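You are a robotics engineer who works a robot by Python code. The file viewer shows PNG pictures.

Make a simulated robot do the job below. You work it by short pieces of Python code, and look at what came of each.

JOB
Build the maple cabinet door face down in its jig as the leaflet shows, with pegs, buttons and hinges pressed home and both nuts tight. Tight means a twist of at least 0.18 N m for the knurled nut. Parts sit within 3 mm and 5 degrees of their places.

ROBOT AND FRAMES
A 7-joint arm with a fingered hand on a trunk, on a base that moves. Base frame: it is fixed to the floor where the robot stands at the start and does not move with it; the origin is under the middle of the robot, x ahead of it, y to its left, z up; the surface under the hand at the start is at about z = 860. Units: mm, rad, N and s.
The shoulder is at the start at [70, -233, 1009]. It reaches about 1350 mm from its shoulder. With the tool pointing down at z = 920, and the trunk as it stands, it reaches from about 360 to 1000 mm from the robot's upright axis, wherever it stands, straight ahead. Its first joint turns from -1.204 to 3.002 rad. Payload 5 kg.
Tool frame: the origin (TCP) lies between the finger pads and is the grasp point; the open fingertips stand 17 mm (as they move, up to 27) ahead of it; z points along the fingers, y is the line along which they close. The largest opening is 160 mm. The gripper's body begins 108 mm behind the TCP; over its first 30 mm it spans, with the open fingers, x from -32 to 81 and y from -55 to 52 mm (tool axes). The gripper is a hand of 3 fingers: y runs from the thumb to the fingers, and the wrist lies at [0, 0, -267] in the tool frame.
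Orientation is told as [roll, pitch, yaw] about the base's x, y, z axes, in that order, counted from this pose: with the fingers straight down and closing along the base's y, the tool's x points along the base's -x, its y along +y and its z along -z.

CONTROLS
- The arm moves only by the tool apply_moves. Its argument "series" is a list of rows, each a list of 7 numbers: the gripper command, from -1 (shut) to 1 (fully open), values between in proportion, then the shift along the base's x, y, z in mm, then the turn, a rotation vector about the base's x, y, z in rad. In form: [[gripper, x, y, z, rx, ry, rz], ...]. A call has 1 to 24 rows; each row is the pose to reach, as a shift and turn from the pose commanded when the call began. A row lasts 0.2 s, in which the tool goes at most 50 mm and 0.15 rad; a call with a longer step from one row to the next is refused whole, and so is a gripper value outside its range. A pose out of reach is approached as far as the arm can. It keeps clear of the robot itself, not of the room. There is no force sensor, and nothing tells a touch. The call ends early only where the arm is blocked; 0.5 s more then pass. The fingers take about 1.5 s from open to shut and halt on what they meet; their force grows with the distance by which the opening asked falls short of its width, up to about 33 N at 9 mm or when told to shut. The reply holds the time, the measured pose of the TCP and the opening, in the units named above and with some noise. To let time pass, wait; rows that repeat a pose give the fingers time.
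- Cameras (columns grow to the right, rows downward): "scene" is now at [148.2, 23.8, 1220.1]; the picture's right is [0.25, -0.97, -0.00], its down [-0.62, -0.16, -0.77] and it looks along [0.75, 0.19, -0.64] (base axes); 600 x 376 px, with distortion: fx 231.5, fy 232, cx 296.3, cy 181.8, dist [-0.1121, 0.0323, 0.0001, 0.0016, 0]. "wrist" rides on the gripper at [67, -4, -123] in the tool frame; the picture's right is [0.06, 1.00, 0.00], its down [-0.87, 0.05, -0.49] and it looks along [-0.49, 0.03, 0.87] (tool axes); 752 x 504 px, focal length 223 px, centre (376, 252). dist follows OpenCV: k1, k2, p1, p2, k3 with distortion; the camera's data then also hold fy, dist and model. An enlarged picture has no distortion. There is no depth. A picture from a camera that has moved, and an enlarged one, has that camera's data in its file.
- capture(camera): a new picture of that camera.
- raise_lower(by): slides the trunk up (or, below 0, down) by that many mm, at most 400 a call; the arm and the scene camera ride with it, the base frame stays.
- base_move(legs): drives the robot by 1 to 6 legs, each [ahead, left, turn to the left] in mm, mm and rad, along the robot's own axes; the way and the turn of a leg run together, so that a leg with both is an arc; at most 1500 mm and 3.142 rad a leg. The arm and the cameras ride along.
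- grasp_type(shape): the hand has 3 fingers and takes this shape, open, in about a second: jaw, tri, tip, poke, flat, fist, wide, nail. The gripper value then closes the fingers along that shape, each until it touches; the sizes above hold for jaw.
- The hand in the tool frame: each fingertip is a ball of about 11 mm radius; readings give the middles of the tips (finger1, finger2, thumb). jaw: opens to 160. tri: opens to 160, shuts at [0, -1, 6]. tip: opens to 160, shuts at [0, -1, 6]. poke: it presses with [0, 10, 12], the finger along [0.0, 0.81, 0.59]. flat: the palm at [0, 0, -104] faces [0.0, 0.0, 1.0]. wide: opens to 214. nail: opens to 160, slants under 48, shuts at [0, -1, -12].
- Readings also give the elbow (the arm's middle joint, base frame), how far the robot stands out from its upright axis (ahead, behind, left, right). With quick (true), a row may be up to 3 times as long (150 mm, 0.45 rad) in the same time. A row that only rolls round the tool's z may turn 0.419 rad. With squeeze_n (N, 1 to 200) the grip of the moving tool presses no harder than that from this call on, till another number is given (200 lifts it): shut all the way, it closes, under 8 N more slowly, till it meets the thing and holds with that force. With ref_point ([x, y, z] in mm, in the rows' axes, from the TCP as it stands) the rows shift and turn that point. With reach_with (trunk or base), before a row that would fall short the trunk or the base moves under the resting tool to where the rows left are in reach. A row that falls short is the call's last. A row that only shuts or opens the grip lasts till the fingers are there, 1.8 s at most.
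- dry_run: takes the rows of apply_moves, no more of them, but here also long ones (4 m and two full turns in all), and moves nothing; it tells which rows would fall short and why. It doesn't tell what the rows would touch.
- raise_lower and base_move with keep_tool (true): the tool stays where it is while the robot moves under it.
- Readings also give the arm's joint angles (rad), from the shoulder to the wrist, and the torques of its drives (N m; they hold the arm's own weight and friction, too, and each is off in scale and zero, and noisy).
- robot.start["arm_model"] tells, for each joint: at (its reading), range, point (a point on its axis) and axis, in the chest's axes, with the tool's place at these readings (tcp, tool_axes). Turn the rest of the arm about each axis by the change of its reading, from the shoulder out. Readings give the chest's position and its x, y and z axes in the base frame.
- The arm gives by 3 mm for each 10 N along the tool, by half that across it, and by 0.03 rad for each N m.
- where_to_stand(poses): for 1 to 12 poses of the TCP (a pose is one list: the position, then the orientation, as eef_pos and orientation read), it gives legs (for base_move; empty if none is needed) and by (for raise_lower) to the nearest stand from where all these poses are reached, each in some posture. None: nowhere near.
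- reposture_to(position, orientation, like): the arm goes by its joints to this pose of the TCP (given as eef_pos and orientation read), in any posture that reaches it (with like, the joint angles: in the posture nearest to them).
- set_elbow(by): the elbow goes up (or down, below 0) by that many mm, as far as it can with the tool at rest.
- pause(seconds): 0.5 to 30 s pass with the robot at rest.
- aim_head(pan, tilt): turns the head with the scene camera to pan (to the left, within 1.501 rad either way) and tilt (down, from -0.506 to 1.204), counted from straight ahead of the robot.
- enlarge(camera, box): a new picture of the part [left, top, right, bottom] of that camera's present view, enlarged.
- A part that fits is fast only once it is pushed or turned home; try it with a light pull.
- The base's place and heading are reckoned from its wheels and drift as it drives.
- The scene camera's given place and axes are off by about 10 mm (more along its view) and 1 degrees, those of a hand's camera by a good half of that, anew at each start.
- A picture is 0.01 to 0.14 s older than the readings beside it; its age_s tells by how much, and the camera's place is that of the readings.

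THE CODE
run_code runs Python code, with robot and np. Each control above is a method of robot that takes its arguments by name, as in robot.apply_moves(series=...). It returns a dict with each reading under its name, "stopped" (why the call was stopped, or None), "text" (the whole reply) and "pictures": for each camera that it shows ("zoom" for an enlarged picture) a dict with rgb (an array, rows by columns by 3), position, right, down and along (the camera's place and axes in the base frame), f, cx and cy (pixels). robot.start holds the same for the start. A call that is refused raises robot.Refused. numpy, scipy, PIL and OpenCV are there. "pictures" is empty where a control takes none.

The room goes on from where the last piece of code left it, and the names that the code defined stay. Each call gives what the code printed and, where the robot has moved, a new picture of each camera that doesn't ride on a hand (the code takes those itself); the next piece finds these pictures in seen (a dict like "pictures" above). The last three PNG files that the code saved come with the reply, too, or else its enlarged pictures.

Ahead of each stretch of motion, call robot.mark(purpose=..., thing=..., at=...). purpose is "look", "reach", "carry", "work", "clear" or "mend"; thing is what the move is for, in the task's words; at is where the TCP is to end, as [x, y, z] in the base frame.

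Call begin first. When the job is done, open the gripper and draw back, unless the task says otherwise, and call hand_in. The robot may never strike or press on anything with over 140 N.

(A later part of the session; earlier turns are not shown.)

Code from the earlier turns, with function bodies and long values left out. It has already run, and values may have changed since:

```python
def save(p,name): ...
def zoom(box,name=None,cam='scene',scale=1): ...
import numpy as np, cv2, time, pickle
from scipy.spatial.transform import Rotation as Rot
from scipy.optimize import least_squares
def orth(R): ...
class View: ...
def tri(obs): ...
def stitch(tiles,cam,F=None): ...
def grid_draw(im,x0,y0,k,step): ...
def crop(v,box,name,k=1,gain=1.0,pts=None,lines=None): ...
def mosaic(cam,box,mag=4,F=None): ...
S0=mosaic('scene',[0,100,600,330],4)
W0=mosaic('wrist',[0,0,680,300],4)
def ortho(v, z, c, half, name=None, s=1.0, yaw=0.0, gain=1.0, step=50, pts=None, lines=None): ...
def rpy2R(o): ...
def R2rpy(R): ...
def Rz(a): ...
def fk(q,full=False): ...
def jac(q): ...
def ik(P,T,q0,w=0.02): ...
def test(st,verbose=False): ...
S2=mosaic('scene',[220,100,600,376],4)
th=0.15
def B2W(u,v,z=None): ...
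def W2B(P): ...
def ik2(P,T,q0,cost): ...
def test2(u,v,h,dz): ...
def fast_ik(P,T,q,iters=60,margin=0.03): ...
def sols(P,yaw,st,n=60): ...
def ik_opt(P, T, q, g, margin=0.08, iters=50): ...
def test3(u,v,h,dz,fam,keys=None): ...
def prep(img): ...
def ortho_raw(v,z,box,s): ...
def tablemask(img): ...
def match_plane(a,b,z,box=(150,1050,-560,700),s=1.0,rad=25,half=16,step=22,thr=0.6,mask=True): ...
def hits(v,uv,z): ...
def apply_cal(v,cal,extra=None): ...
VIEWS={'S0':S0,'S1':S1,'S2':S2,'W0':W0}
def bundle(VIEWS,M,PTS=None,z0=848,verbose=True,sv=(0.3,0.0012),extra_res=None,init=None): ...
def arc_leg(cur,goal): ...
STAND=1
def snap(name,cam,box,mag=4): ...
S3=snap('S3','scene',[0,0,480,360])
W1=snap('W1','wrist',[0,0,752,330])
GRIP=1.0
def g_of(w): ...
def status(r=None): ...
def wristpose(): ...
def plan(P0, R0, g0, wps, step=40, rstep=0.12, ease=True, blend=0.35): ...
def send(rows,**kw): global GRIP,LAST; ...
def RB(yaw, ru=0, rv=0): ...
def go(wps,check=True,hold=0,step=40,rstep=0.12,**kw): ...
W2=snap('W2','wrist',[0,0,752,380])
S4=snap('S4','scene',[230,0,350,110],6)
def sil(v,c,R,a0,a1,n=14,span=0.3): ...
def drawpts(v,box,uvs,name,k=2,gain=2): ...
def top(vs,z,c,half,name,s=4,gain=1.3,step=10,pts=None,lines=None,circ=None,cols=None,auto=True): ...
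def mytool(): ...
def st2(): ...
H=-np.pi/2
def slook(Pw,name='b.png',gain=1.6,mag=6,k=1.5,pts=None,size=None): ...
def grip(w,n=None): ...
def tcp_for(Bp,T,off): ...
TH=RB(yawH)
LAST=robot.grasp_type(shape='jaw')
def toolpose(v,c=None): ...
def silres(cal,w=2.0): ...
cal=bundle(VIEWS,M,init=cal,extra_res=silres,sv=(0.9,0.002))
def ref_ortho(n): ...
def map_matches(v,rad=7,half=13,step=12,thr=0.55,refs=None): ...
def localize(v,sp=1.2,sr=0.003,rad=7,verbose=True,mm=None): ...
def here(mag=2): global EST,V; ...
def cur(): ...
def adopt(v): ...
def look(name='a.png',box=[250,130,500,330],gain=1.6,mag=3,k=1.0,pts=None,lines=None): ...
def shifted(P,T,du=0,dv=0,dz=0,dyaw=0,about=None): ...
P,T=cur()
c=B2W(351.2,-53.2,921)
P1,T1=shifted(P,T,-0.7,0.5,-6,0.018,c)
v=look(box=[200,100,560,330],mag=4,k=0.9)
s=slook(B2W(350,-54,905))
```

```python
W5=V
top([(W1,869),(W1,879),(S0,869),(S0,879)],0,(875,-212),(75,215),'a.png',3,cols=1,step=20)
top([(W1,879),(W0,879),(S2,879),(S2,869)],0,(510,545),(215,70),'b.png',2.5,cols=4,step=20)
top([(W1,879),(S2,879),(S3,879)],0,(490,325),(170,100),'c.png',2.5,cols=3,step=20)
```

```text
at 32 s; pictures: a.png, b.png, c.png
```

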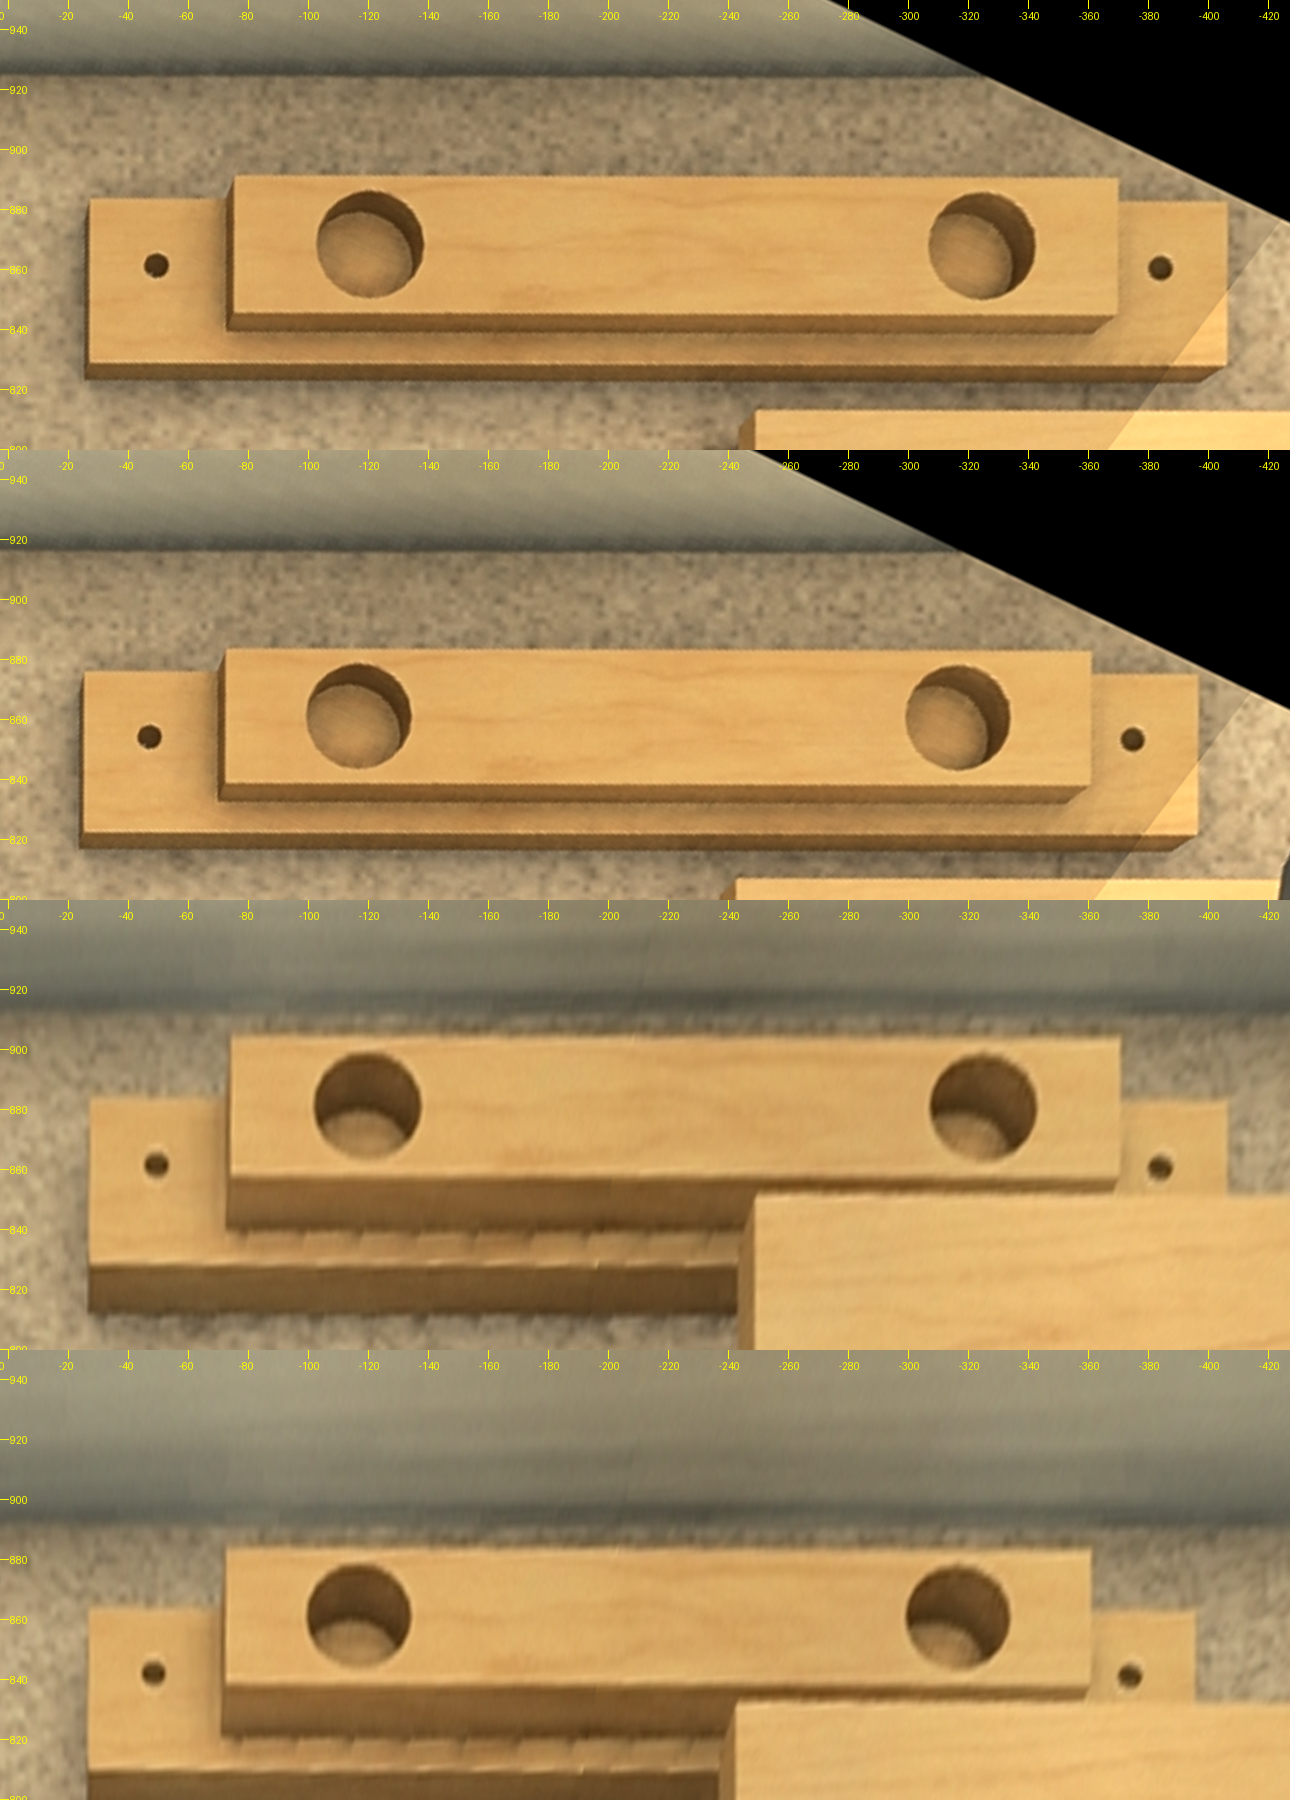

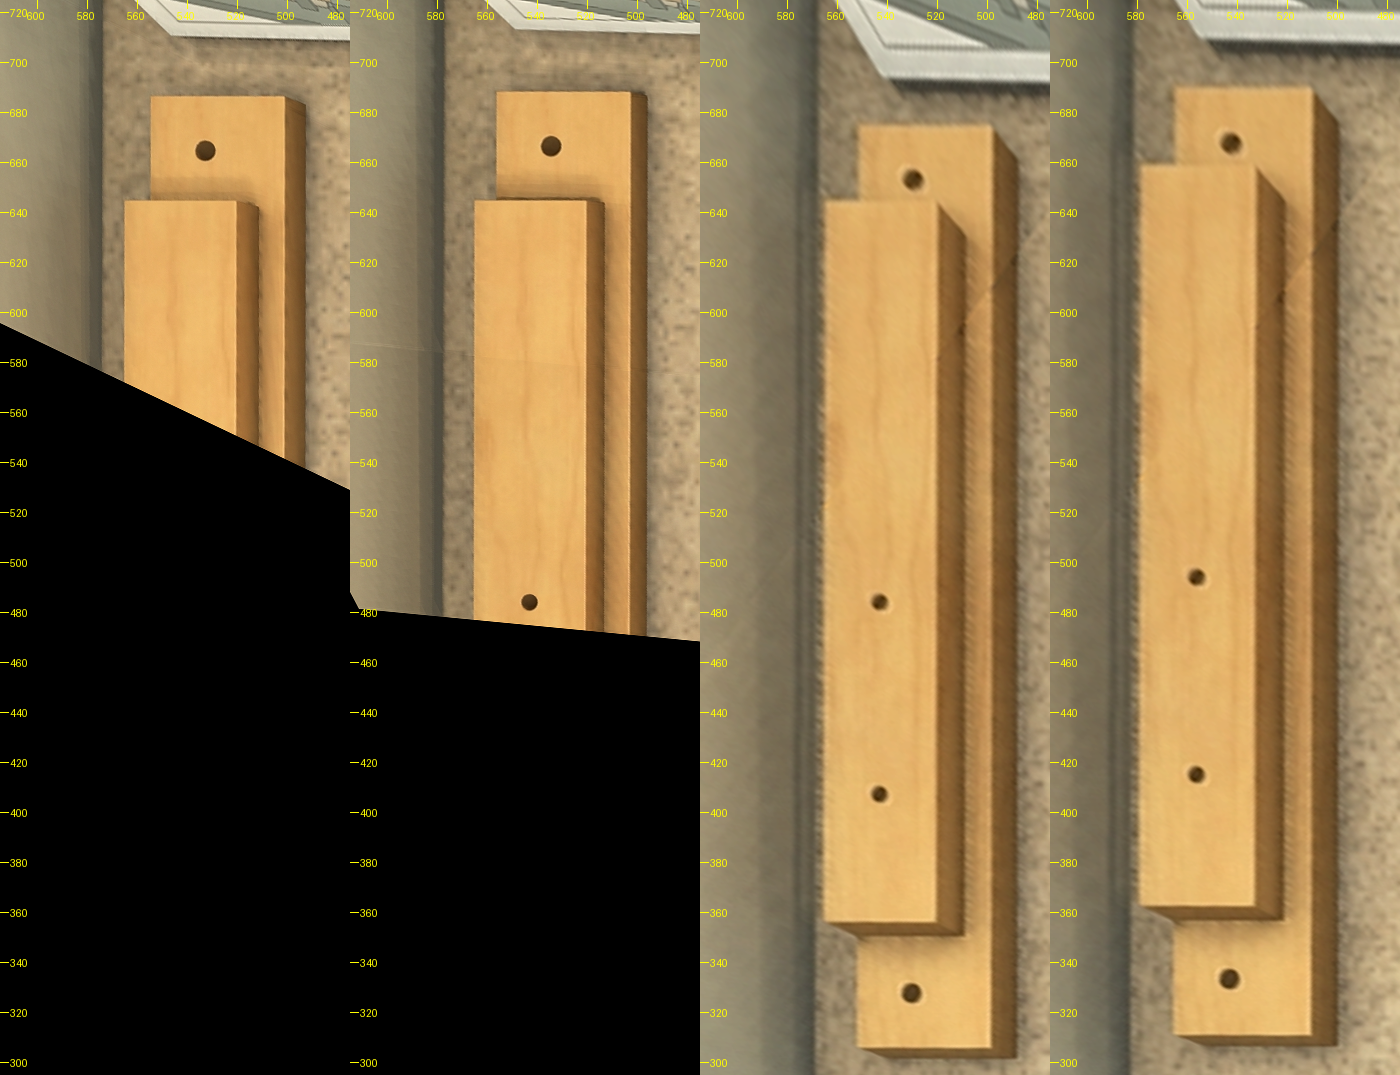

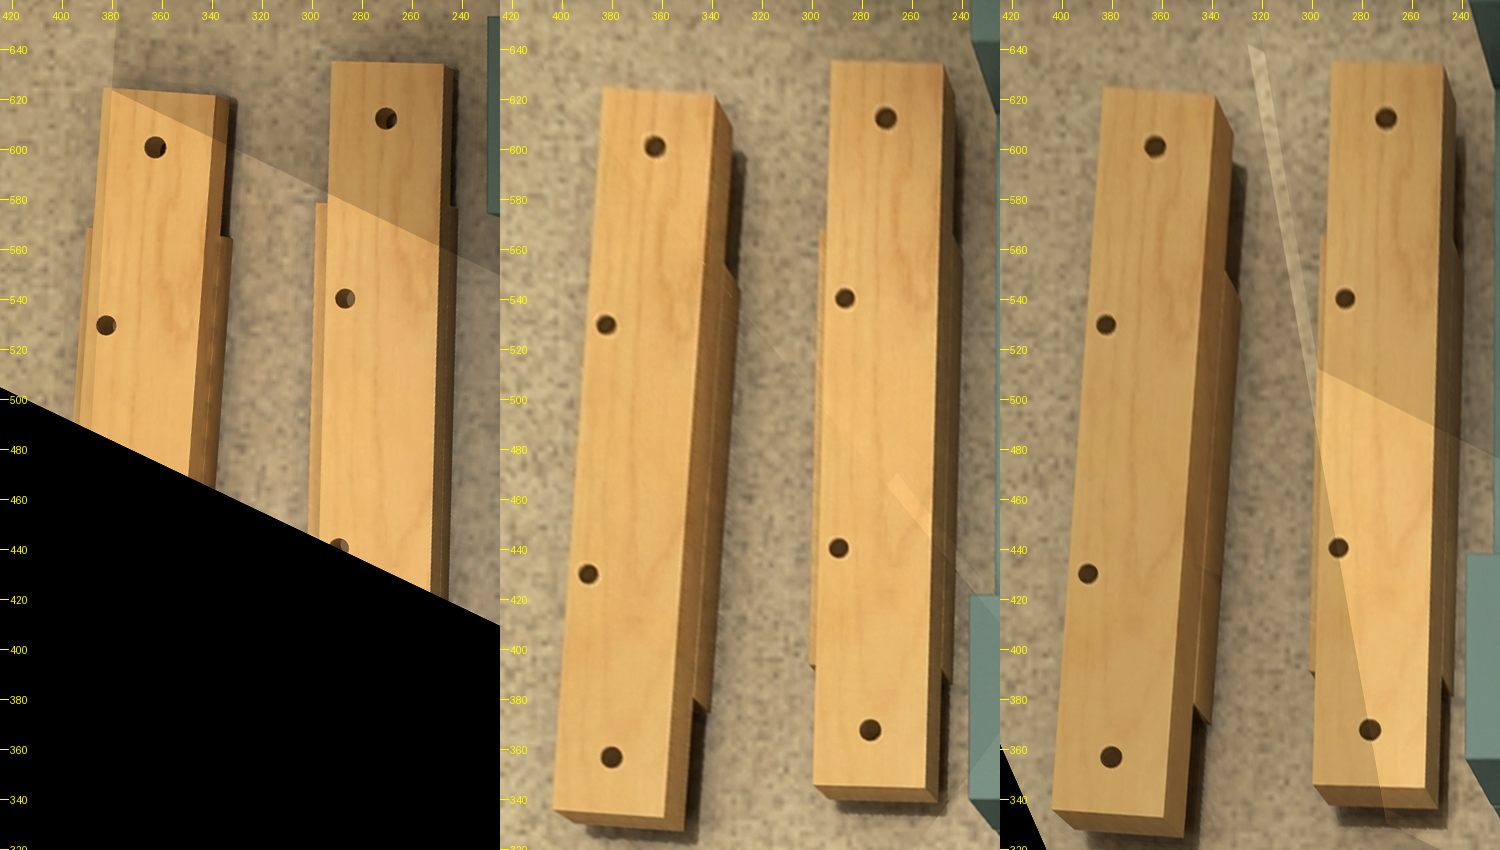

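```python
P,T=toolpose(W2)
for k,(a,b) in {'th_d':((900+257,700+259),(502,557)),'th_m':((850,1090),(545,440)),'f_d':((900+1041,700+192),(250,540)),'f_m':((2202,1034),(220,419))}.items():
    X,res=tri([(W2,a),(S4,b)]); print(k,T.T@(X-P),res)
sh=slook(B2W(357,-54,1050),'a.png',size=(130,250),mag=4,k=1,gain=2)
top([(W1,913),(W0,913),(S0,913),(W2,913)],0,(470,0),(190,240),'b.png',1.6,cols=2,step=20)
```

```text
th_d [ 13.  -51.1 -19.5] [0.23 0.23]
th_m [ 15.06 -69.34 -56.96] [0.79 0.79]
f_d [ 27.1   57.21 -15.67] [0.08 0.08]
f_m [ 28.68  64.97 -56.29] [0.14 0.14]
at 32 s; pictures: a.png, b.png
```

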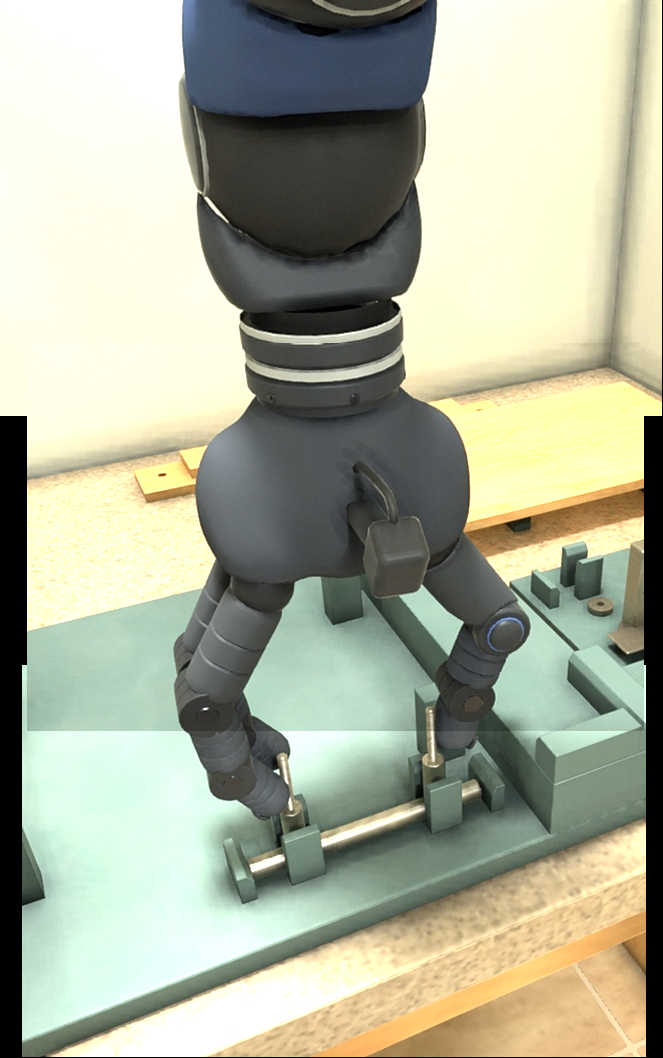

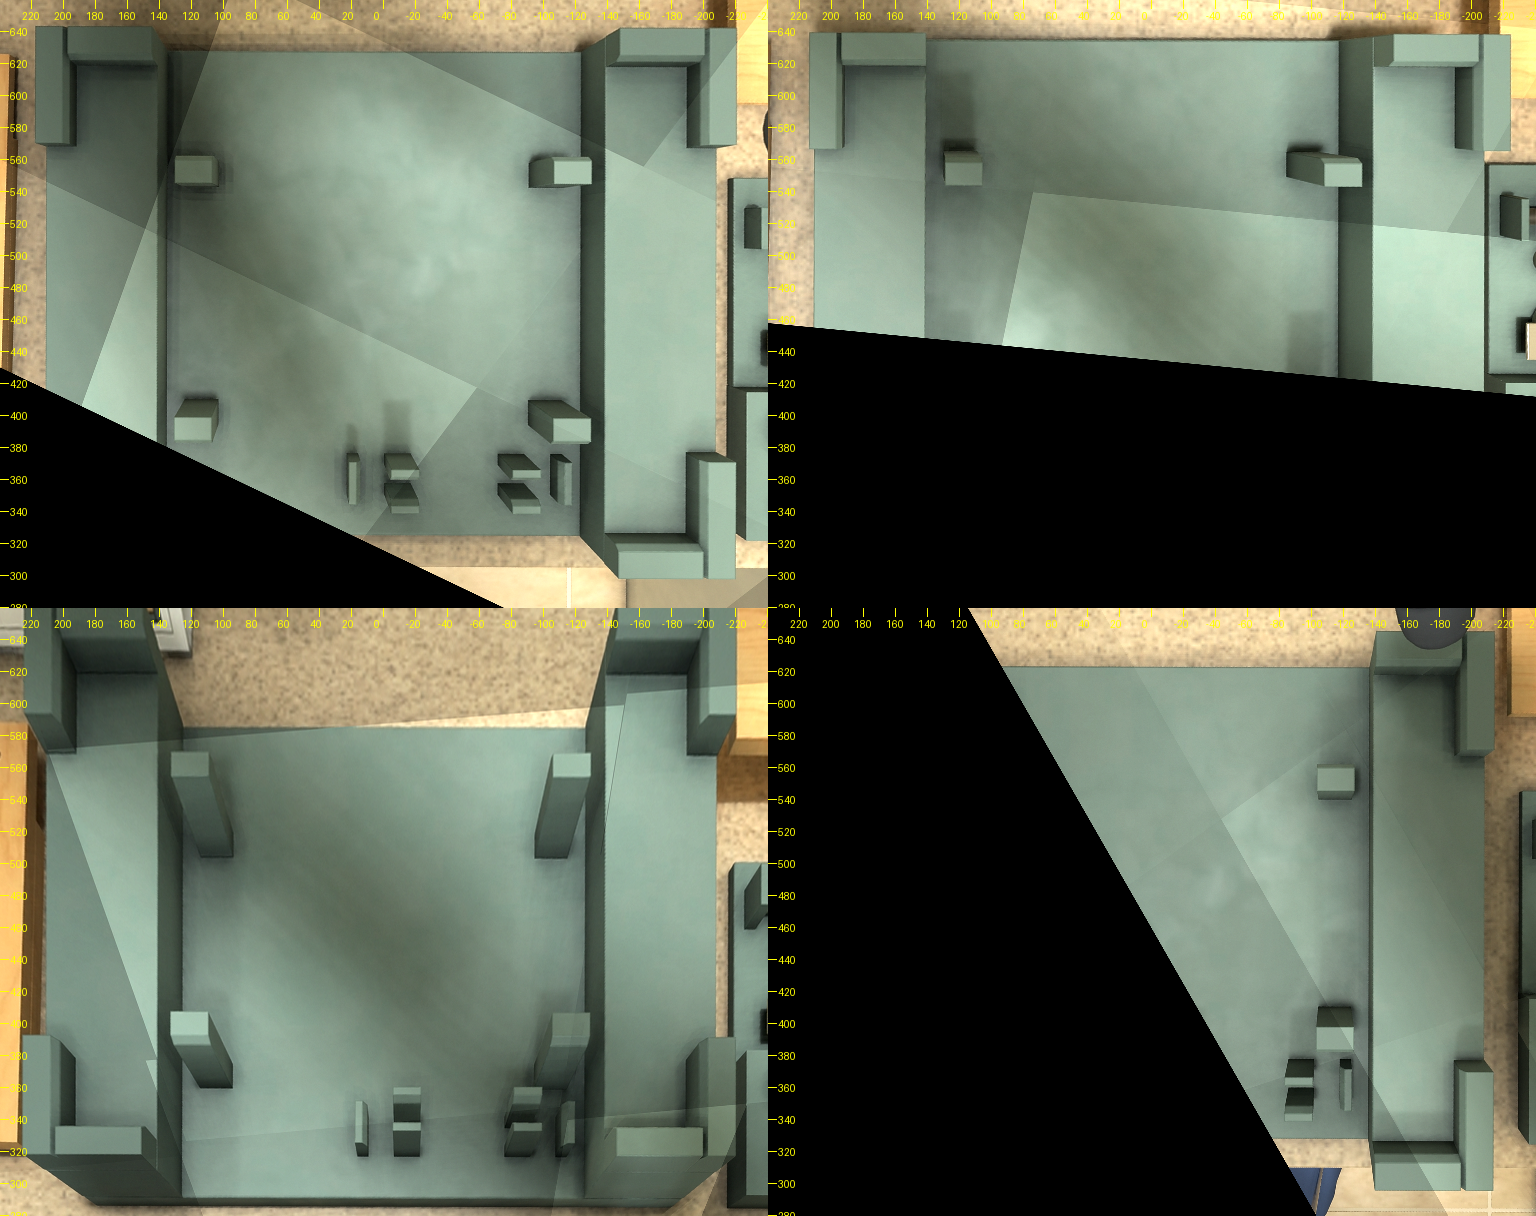

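```python
TG={'railF':(840,-205,876,-np.pi/2),'railFup':(840,-205,980,-np.pi/2),'plF':(590,1,930,-np.pi/2),'railL':(500,504,876,0),'railLup':(500,480,1000,0),'plN':(355,1,930,np.pi/2),'plNup':(355,1,1000,np.pi/2),'sB':(480,375,876,0),'sA':(490,275,876,0),'plR':(472,-165,940,0),'plRup':(472,-165,1000,0),'plL':(472,168,940,np.pi)}
def test4(u,v,dh,dz):
    h=th+dh;o=B2W(u,v,0); res=[];ps=[]
    for k,p in TG.items():
        P=Rz(-h)@(B2W(*p[:3])-o)-np.array([5,0,1007+dz]); T=rpy2R([0,0,p[3]-dh])
        q,e,pts=ik_opt(P,T,np.array([2.3,0.5,-2.2,1.8,-1.0,0.4,1.-p[3]]),Rz(-dh)@np.array([0,1.,0])*0.02,iters=35)
        el=W2B(Rz(h)@(pts[3]+[5,0,1007+dz])+o); res.append('%s:%d q7=%.1f%s'%(k,el[1],q[6],'' if e<3 else '(!%d)'%e))
        # express relative to the robot as it stands now
        x,y,hh=LAST['robot x, y, heading']; Pw=Rz(hh)@(P+[5,0,1007])+[x,y,0]
        ps.append([*map(float,Pw),0,0,float(p[3]-dh+hh)])
    print((u,v,dh,dz),' '.join(res),'|',robot.where_to_stand(poses=ps)['text'].replace('\n',' '))
for st in [(-100,200,0,0),(-100,200,-0.15,0),(-130,200,0.05,0),(-100,170,0.05,0)]: test4(*st)
P,T=toolpose(W1)
for k,(a,b) in {'th_d':((454,473),(678,105)),'th_m':((425,545),(632,30)),'f_d':((1073,455),(402,108)),'f_m':((1127,525),(397,33))}.items():
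    X,res=tri([(W1,np.array(a)*2+.5),(S3,np.array(b)*1.5)]); print(k,T.T@(X-P),res)
```

```text
(-100, 200, 0, 0) railF:-264 q7=2.1 railFup:-242 q7=2.0(!10) plF:-317 q7=2.8 railL:84 q7=1.8 railLup:57 q7=1.7 plN:-418 q7=0.0(!15) plNup:-399 q7=-0.0 sB:-40 q7=1.9 sA:-132 q7=1.8 plR:-458 q7=1.0 plRup:-429 q7=1.0 plL:-236 q7=-1.5 | legs: [] by: 0.0
(-100, 200, -0.15, 0) railF:-227 q7=2.1 railFup:-198 q7=1.9(!8) plF:-293 q7=2.8 railL:91 q7=1.8 railLup:70 q7=1.7 plN:-382 q7=0.0 plNup:-378 q7=-0.1 sB:-33 q7=1.8 sA:-123 q7=1.7 plR:-431 q7=1.0 plRup:-415 q7=1.0 plL:-222 q7=-1.5 | legs: [[0.0, 0.0, 0.262]] by: 0.0
(-130, 200, 0.05, 0) railF:-249 q7=2.1 railFup:-240 q7=2.0(!23) plF:-309 q7=2.8 railL:86 q7=1.8 railLup:62 q7=1.7 plN:-401 q7=0.0 plNup:-396 q7=-0.1 sB:-39 q7=1.8 sA:-130 q7=1.8 plR:-448 q7=1.0 plRup:-428 q7=1.0(!9) plL:-233 q7=-1.5 | legs: [[75.0, -150.0, 0.0]] by: 0.0
(-100, 170, 0.05, 0) railF:-293 q7=2.2 railFup:-270 q7=2.1(!8) plF:-335 q7=2.9 railL:81 q7=1.8 railLup:54 q7=1.7 plN:-424 q7=0.1(!24) plNup:-413 q7=0.1 sB:-44 q7=1.9 sA:-137 q7=1.8 plR:-480 q7=1.1 plRup:-453 q7=1.1 plL:-244 q7=-1.4 | legs: [] by: 0.0
th_d [ 11.2  -88.52 -16.87] [1.59 1.59]
th_m [ 14.7  -69.85 -55.79] [0.35 0.35]
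f_d [ 27.29  85.35 -18.68] [1.01 1.01]
f_m [ 27.1   71.24 -56.28] [0.32 0.32]
at 32 s; pictures: scene
```

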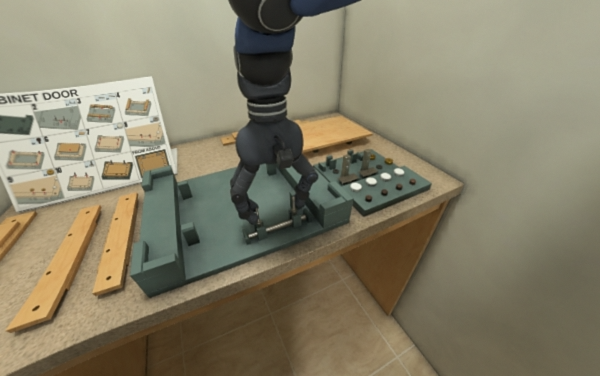

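```python
P,T=cur()
robot.mark(purpose='clear',thing='door handle',at=[*map(float,P+[0,0,60])])
send([[g_of(94),0,0,0,0,0,0]],squeeze_n=200)
robot.mark(purpose='reach',thing='hinge rail',at=[*map(float,B2W(840,-205,877))])
go([(P+[0,0,45],T,g_of(100),20),(B2W(420,-65,1030),RB(-0.4),g_of(105)),(B2W(590,-110,1040),RB(-1.2),g_of(110))])
STB=[*B2W(-115,200),th]
leg=arc_leg(np.array(LAST['robot x, y, heading']),STB); print(leg)
LAST=robot.base_move(legs=[leg],keep_tool=True); print(LAST['text'])
```

```text
t 36.5 B [ 587.97 -107.27 1040.  ] rpy [0.003, -0.003] yaw-th -1.203 w 109.1 q [ 2.44  0.08 -2.04  1.53 -1.24  0.88  2.1 ] elbowB [ 173. -289. 1429.] stop None
   tips [[14.6, 64.9, 7.2], [-15.5, 65.4, 6.4], [-0.5, -66.1, 6.0]] tq [54.15, 9.33, 17.46, -13.57, 0.33, -0.3, 0.09] chest z 1008.8
[-32.10653685274464, 58.51451594823567, 0.498]
clock: 41.2
eef_pos: [597.6, -20.3, 1039.1]
orientation: [-0.003, -0.003, -1.056]
width: 109.1
shape: jaw
fingertips: [[14.6, 64.9, 7.2], [-15.5, 65.4, 6.4], [-0.5, -66.1, 6.0]]
joint angles: [2.611, 0.628, -2.321, 1.773, -1.415, 0.752, 2.087]
joint torques: [47.14, -15.71, 20.48, -12.01, 0.28, -0.15, -0.03]
elbow: [260.2, -305.3, 1404.1]
trunk travel left (down, up): [-399.0, 541.0]
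robot x, y, heading: [-144.6, 183.2, 0.146]
stands out: [801.0, 280.0, 280.0, 648.0]
chest position: [-141.7, 177.4, 1008.4]
chest axes: [[0.9891, 0.1469, -0.0037], [-0.1469, 0.9891, 0.004], [0.0043, -0.0035, 1.0]]
head pan, tilt: [0.052, 0.621]
at 41 s; pictures: scene
```

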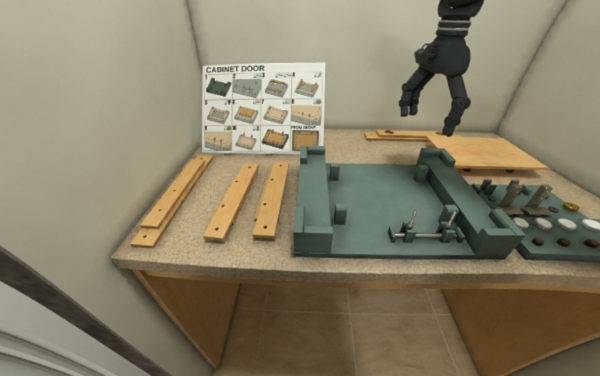

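```python
def new_stand(n,sbox=[100,100,600,290]):
    global STAND
    STAND=n; cal['stand'][n]=np.zeros(3) if n-1 not in cal['stand'] else cal['stand'][n-1].copy()
    sv=mosaic('scene',sbox,4); sv.stand=n; wv=mosaic('wrist',[0,0,752,440],2); wv.stand=n; wv.tips=np.array(LAST['fingertips'])
    est=[]
    for v in (sv,wv):
        apply_cal(v,cal); p0,R0=v.pos.copy(),v.R.copy()
        v.mm=None
        z=cal['z']
        if v.cam=='scene':
            m=match_plane(v,VIEWS['W1'],z,rad=14,thr=0.55); m=np.c_[m[:,:2],hits(VIEWS['W1'],m[:,2:],z)[:,:2]]
        else: m=map_matches(v,rad=14,step=18)
        A=hits(v,m[:,:2],z)[:,:2];Bm=m[:,2:];c=np.array([450,50.])
        r=least_squares(lambda x:((A-c)@Rz(x[2]*1e-3)[:2,:2].T+c+x[:2]-Bm).ravel(),np.zeros(3),loss='soft_l1',f_scale=0.3)
        print(v.cam,len(m),r.x,np.median(np.abs(r.fun))); est.append(r.x)
    e=0.6*est[0]+0.4*est[1]; cal['stand'][n]=cal['stand'][n]+e*[1,1,1e-3]; apply_cal(sv,cal); apply_cal(wv,cal)
    return sv,wv
_go_plan=plan
def go(wps,check=True,hold=0,step=40,rstep=0.12,**kw):
    P0,R0=cur(); rows=plan(P0,R0,GRIP,wps,step,rstep); rows+= [rows[-1]]*hold
    st=cal['stand'].get(STAND)
    if st is not None:
        Q=Rz(-st[2]); rows=[[r[0],*map(float,Q@r[1:4]),*map(float,Q@r[4:7])] for r in rows]
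    if check:
        t=robot.dry_run(series=rows if len(rows)<=24 else rows[::-2][::-1])['text']
        if 'every row is in reach' not in t: print('DRY:',t); raise RuntimeError('dry run')
    send(rows,**kw); status(); return LAST
def dry(wps):
    P0,R0=cur(); rows=[[w[2],*map(float,w[0]-P0),*map(float,Rot.from_matrix(w[1]@R0.T).as_rotvec())] for w in wps]
    print(robot.dry_run(series=rows)['text'])
S6,W6=new_stand(2)
here()
TF=RB(H,0,-0.035)
print(TF[:,2]@B2W(1,0,0))
dry([(B2W(838,-205,940),TF,0),(B2W(838,-205,876),TF,0),(B2W(838,-205,950),TF,0),(B2W(590,1,980),TF,0),(B2W(590,1,930),TF,0)])
top([(W6,913),(S6,913)],0,(470,0),(190,240),'b.png',1.6,cols=2,step=20)
```

```text
scene 150 [0.71 2.76 7.23] 0.15211326517625068
wrist 285 [2.18 4.99 6.61] 0.19236511852061255
   loc n=645 med 0.10 adj [ 0.61  0.37 -0.08  1.59 -0.74  0.67] sd [0.09 0.11 0.08 0.19 0.16 0.16]
   HERE B [ 590.51 -106.46 1039.28] tilt [ 0.  -2.4] yaw-th -1.1961
0.0349928546043362
every row is in reach
fingertips at the last pose, as now bent (base frame): [[643.0, 110.0, 925.0], [648.0, 80.0, 926.0], [516.0, 76.0, 923.0]]
at 41 s; pictures: scene, b.png
```

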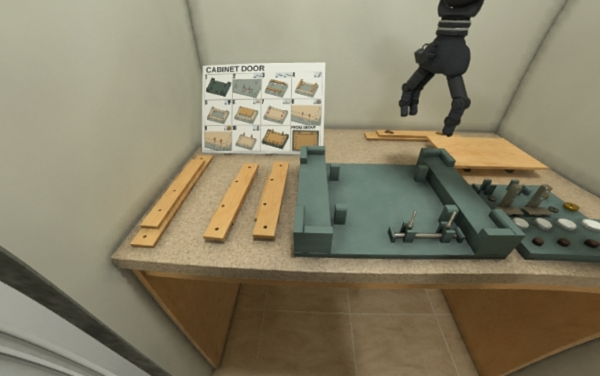

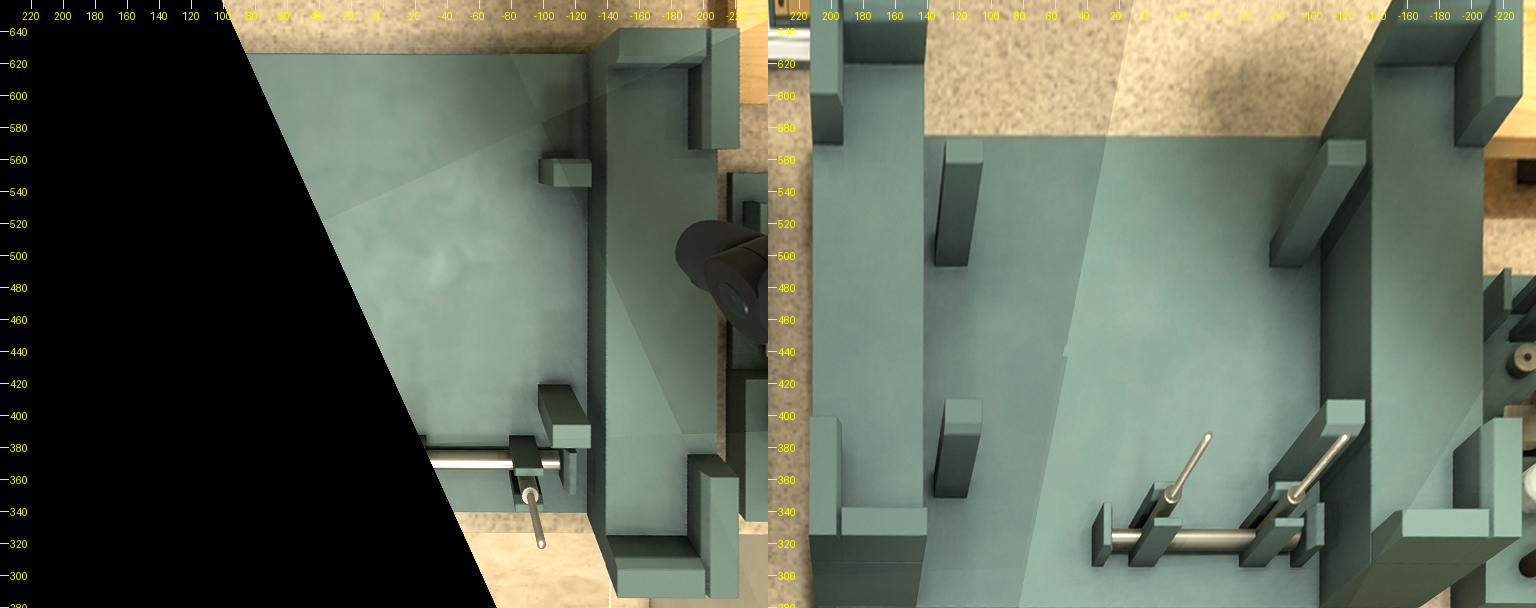

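```python
go([(B2W(790,-195,985),TF,g_of(110)),(B2W(838,-205,925),TF,g_of(110),25)])
here()
P,T=cur()
top([(V,879),(V,859)],0,(850,-215),(100,220),'a.png',2.5,cols=1,step=20,pts=[W2B(P+T@np.array(t)) for t in LAST['fingertips']])
s=slook(B2W(838,-205,920))
```

```text
t 43.7 B [ 834.29 -208.62  924.6 ] rpy [0.033, 0.003] yaw-th -1.580 w 109.1 q [ 2.24  0.44 -2.48  1.11 -1.29  0.76  2.09] elbowB [ 376. -253. 1308.] stop None
   tips [[14.6, 64.9, 7.2], [-15.5, 65.4, 6.4], [-0.5, -66.1, 6.0]] tq [69.25, -10.08, 16.58, -12.51, 0.43, -0.23, 0.02] chest z 1008.2
   loc n=237 med 0.20 adj [-0.66 -1.07  0.07  2.18 -0.78 -1.29] sd [0.17 0.1  0.09 0.4  0.65 0.22]
   HERE B [ 838.31 -205.47  924.36] tilt [35.4  1.9] yaw-th -1.5729
at 44 s; pictures: scene, a.png, b.png
```

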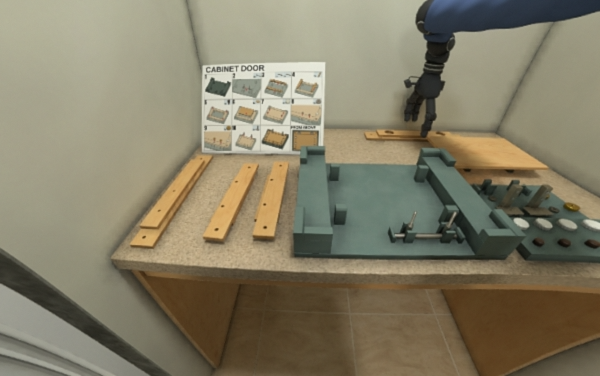

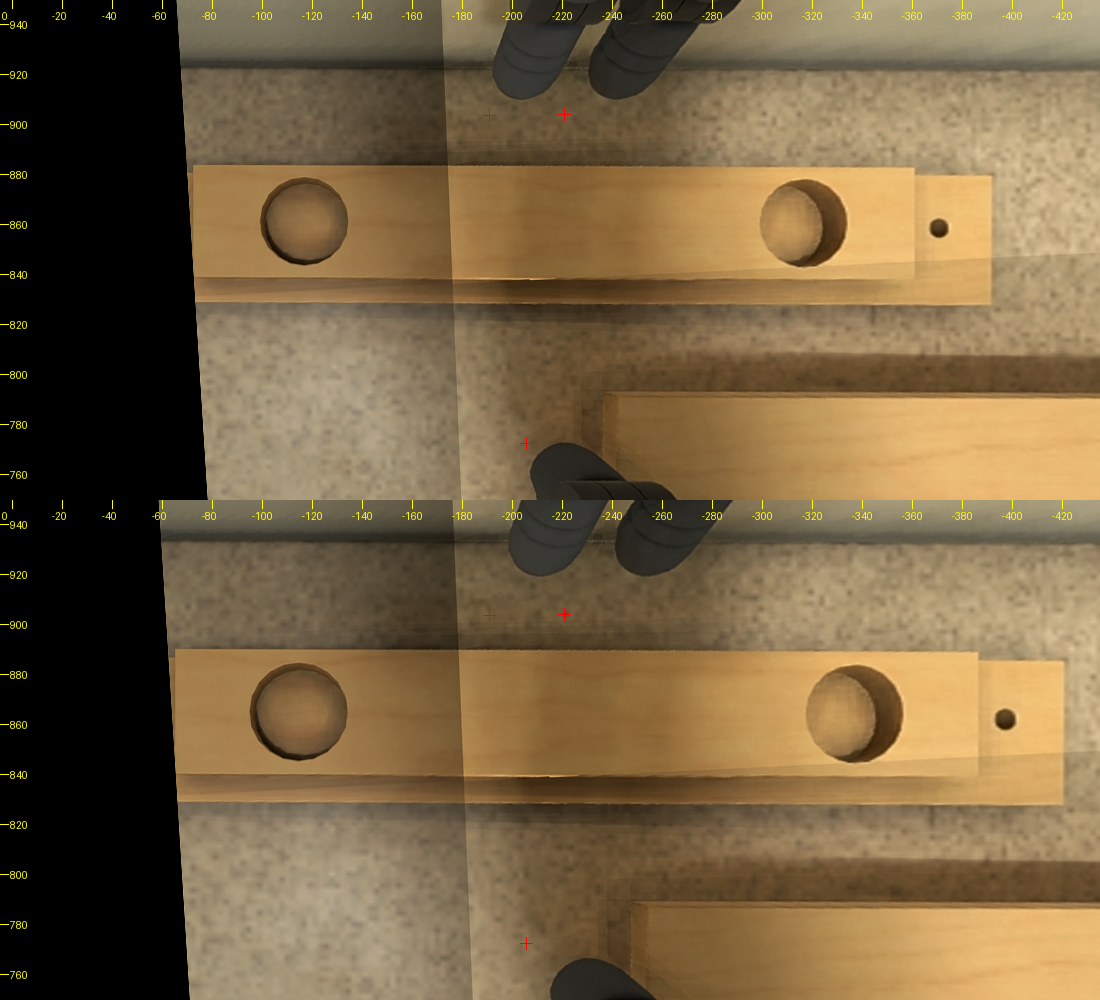

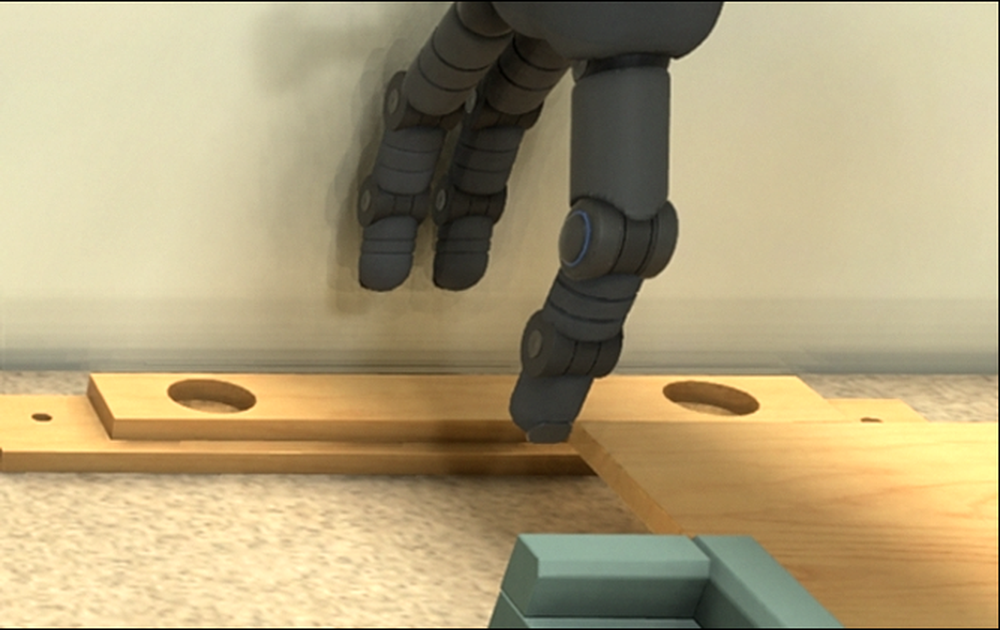

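```python
go([(B2W(839,-206,895),TF,g_of(110),16),(B2W(839,-206,881),TF,g_of(110),8),(B2W(841,-206,879),TF,g_of(70),0.7)])
send([[-1,0,0,0,0,0,0]],squeeze_n=18); status()
here(); P,T=cur()
v=look(box=[200,130,560,380],pts=[P+T@np.array(t) for t in LAST['fingertips']]); s=slook(B2W(838,-205,900))
```

```text
t 47.0 B [ 837.16 -210.37  879.7 ] rpy [0.036, 0.002] yaw-th -1.580 w 70.9 q [ 2.2   0.47 -2.47  1.15 -1.24  0.71  2.14] elbowB [ 379. -271. 1287.] stop None
   tips [[14.9, 46.4, 6.1], [-14.6, 47.3, 6.2], [0.0, -47.2, 4.8]] tq [69.48, -11.47, 17.08, -12.51, 0.25, -0.18, 0.0] chest z 1005.7
t 48.7 B [ 837.57 -210.33  884.5 ] rpy [0.033, 0.003] yaw-th -1.578 w 45.8 q [ 2.21  0.46 -2.47  1.15 -1.25  0.72  2.13] elbowB [ 382. -263. 1282.] stop None
   tips [[14.8, 32.8, 6.4], [-15.1, 32.8, 5.3], [0.1, -29.9, 3.5]] tq [58.11, -9.56, 12.8, -6.31, -0.44, 0.08, 0.14] chest z 1005.9
   loc n=125 med 0.26 adj [-0.03 -1.41  0.08  2.44 -2.72 -2.13] sd [0.16 0.1  0.07 0.54 0.66 0.3 ]
   HERE B [ 839.91 -205.52  882.46] tilt [35.8  2.1] yaw-th -1.5731
at 49 s; pictures: scene, a.png, b.png
```

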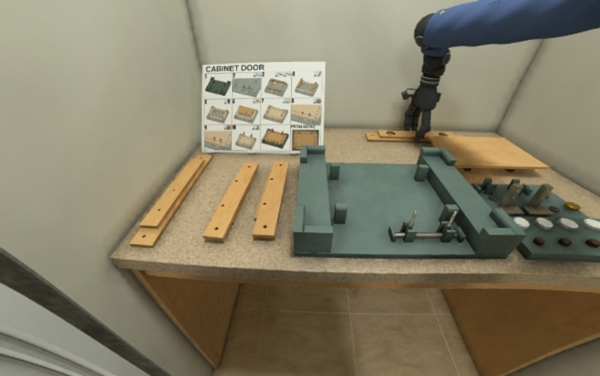

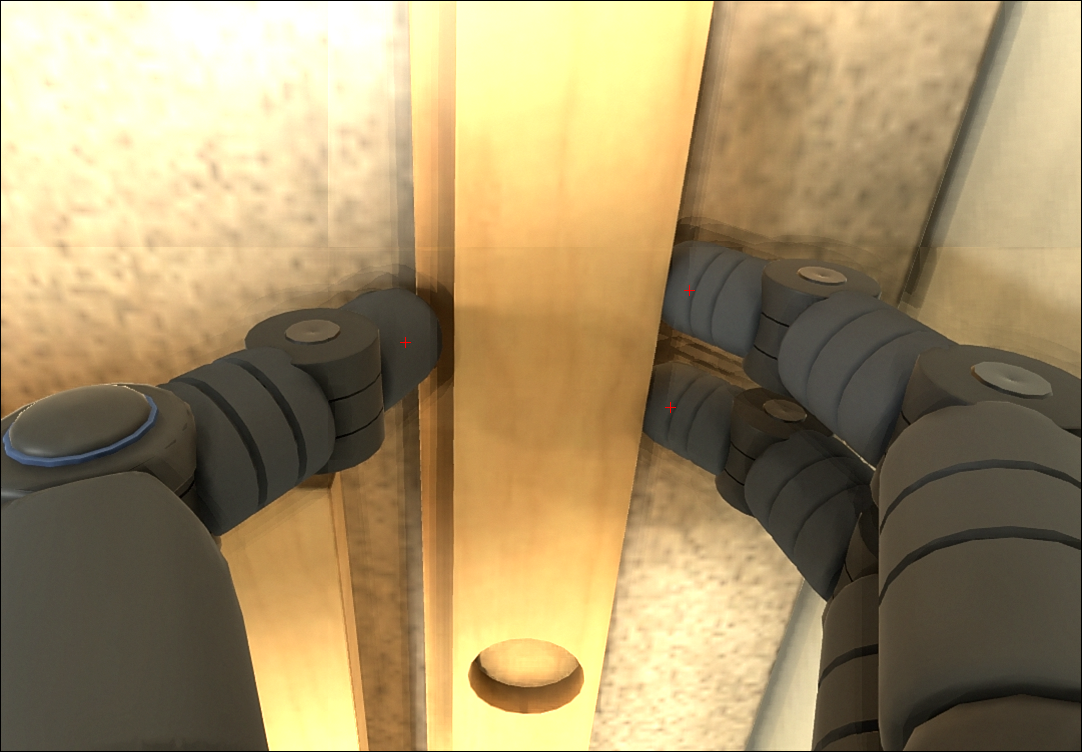

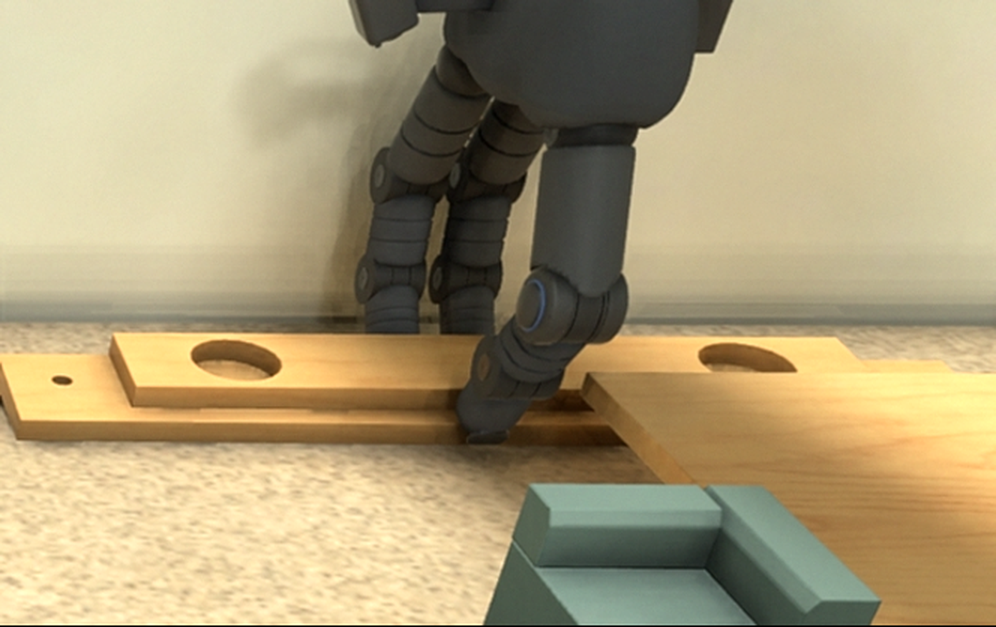

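```python
for k,(a,b) in {'th_d':((313,331),(483,367)),'th_m':((80,415),(531,305)),'ball':((387,343),(487,408)),'f_d':((822,274),(362,280)),'f_m':((1012,378),(379,181))}.items():
    X,res=tri([(v,a),(s,np.array(b)/1.5)]); print(k,T.T@(X-P),W2B(X),res)
top([(V,879),(V,869)],0,(840,-215),(60,150),'a.png',4,cols=1,step=10)
crop(s,[260,200,420,320],'b.png',6,gain=2.2)
```

```text
th_d [ 13.36 -42.94 -18.59] [ 796.37 -192.1   899.53] [0.33 0.33]
th_m [ 15.6  -65.06 -53.68] [ 773.01 -189.87  933.81] [0.37 0.37]
ball [  1.15 -33.61   3.13] [ 806.44 -204.28  878.13] [1.09 1.09]
f_d [ 26.51  52.8  -10.95] [ 892.34 -179.15  895.35] [0.32 0.32]
f_m [ 25.85  65.61 -48.71] [ 903.8  -179.91  933.55] [0.26 0.26]
at 49 s; pictures: a.png, b.png
```

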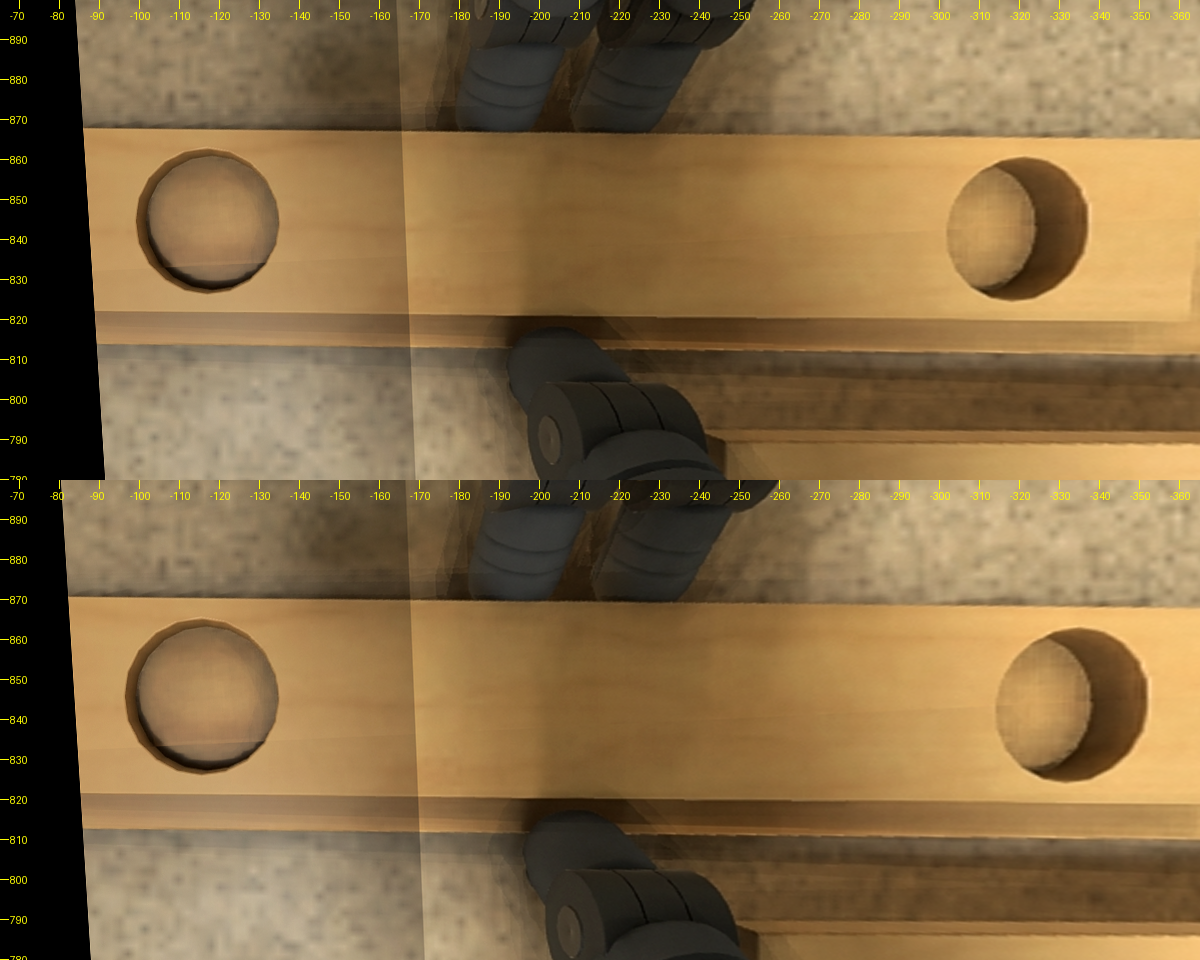

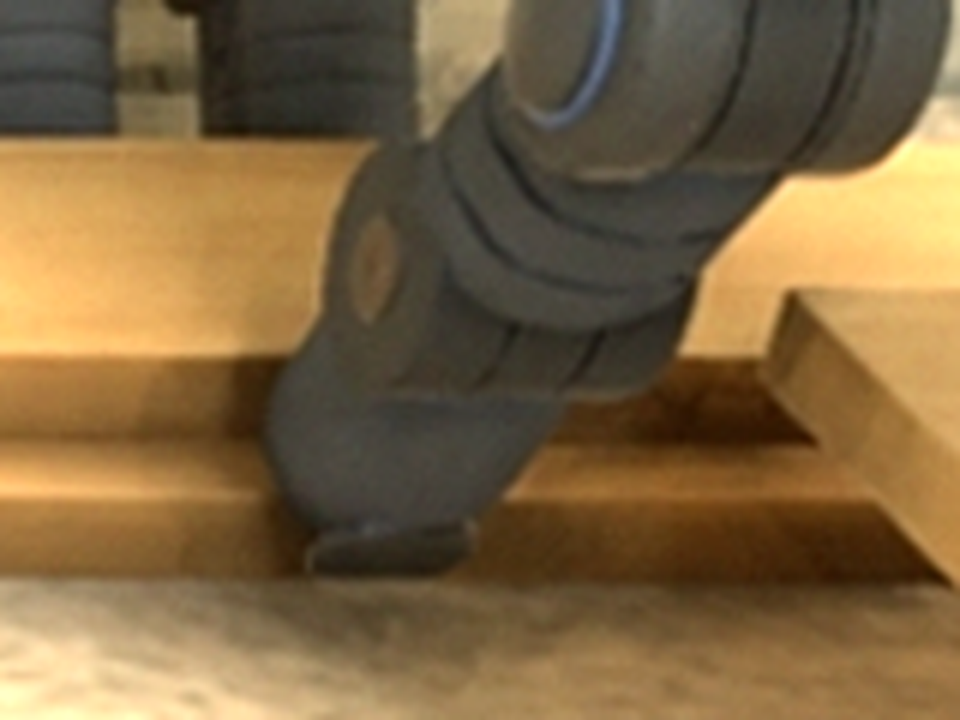

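```python
robot.mark(purpose='mend',thing='hinge rail',at=[*map(float,B2W(841,-208,881))])
send([[g_of(60),0,0,2,0,0,0]],squeeze_n=12)
TF2=RB(H,0,0.08)
go([(B2W(841,-208,881),TF2,g_of(58),3)],rstep=0.05)
send([[-1,0,0,0,0,0,0]]); status()
here(); P,T=cur()
v=look(box=[200,130,560,380],pts=[P+T@np.array(t) for t in LAST['fingertips']]); s=slook(B2W(838,-205,900))
print([W2B(P+T@np.array(t)) for t in LAST['fingertips']])
```

```text
t 50.7 B [ 837.63 -213.98  883.2 ] rpy [-0.075, -0.003] yaw-th -1.574 w 58.1 q [ 2.16  0.36 -2.57  0.98 -1.35  0.89  1.97] elbowB [ 411. -213. 1275.] stop None
   tips [[15.4, 39.7, 6.4], [-15.5, 39.0, 6.2], [-0.3, -41.2, 5.3]] tq [72.22, -8.49, 12.53, -12.75, 0.09, -0.09, -0.01] chest z 1005.7
t 52.0 B [ 837.55 -213.86  883.7 ] rpy [-0.077, -0.003] yaw-th -1.574 w 43.2 q [ 2.16  0.36 -2.57  0.98 -1.35  0.89  1.97] elbowB [ 410. -214. 1276.] stop None
   tips [[14.2, 37.0, 7.0], [-15.9, 36.2, 6.6], [0.2, -29.5, 5.6]] tq [70.23, -9.07, 12.01, -13.81, 0.44, -0.35, 0.01] chest z 1005.8
   loc n=110 med 0.19 adj [ 0.    0.28  0.91  2.18 -1.75 -0.12] sd [0.17 0.11 0.08 0.6  0.75 0.3 ]
   HERE B [ 840.1  -209.14  883.73] tilt [-72.8  -1.3] yaw-th -1.5664
[array([ 876.43, -194.79,  874.04]), array([ 875.8 , -224.89,  874.53]), array([ 810.27, -209.07,  880.29])]
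at 52 s; pictures: scene, a.png, b.png
```

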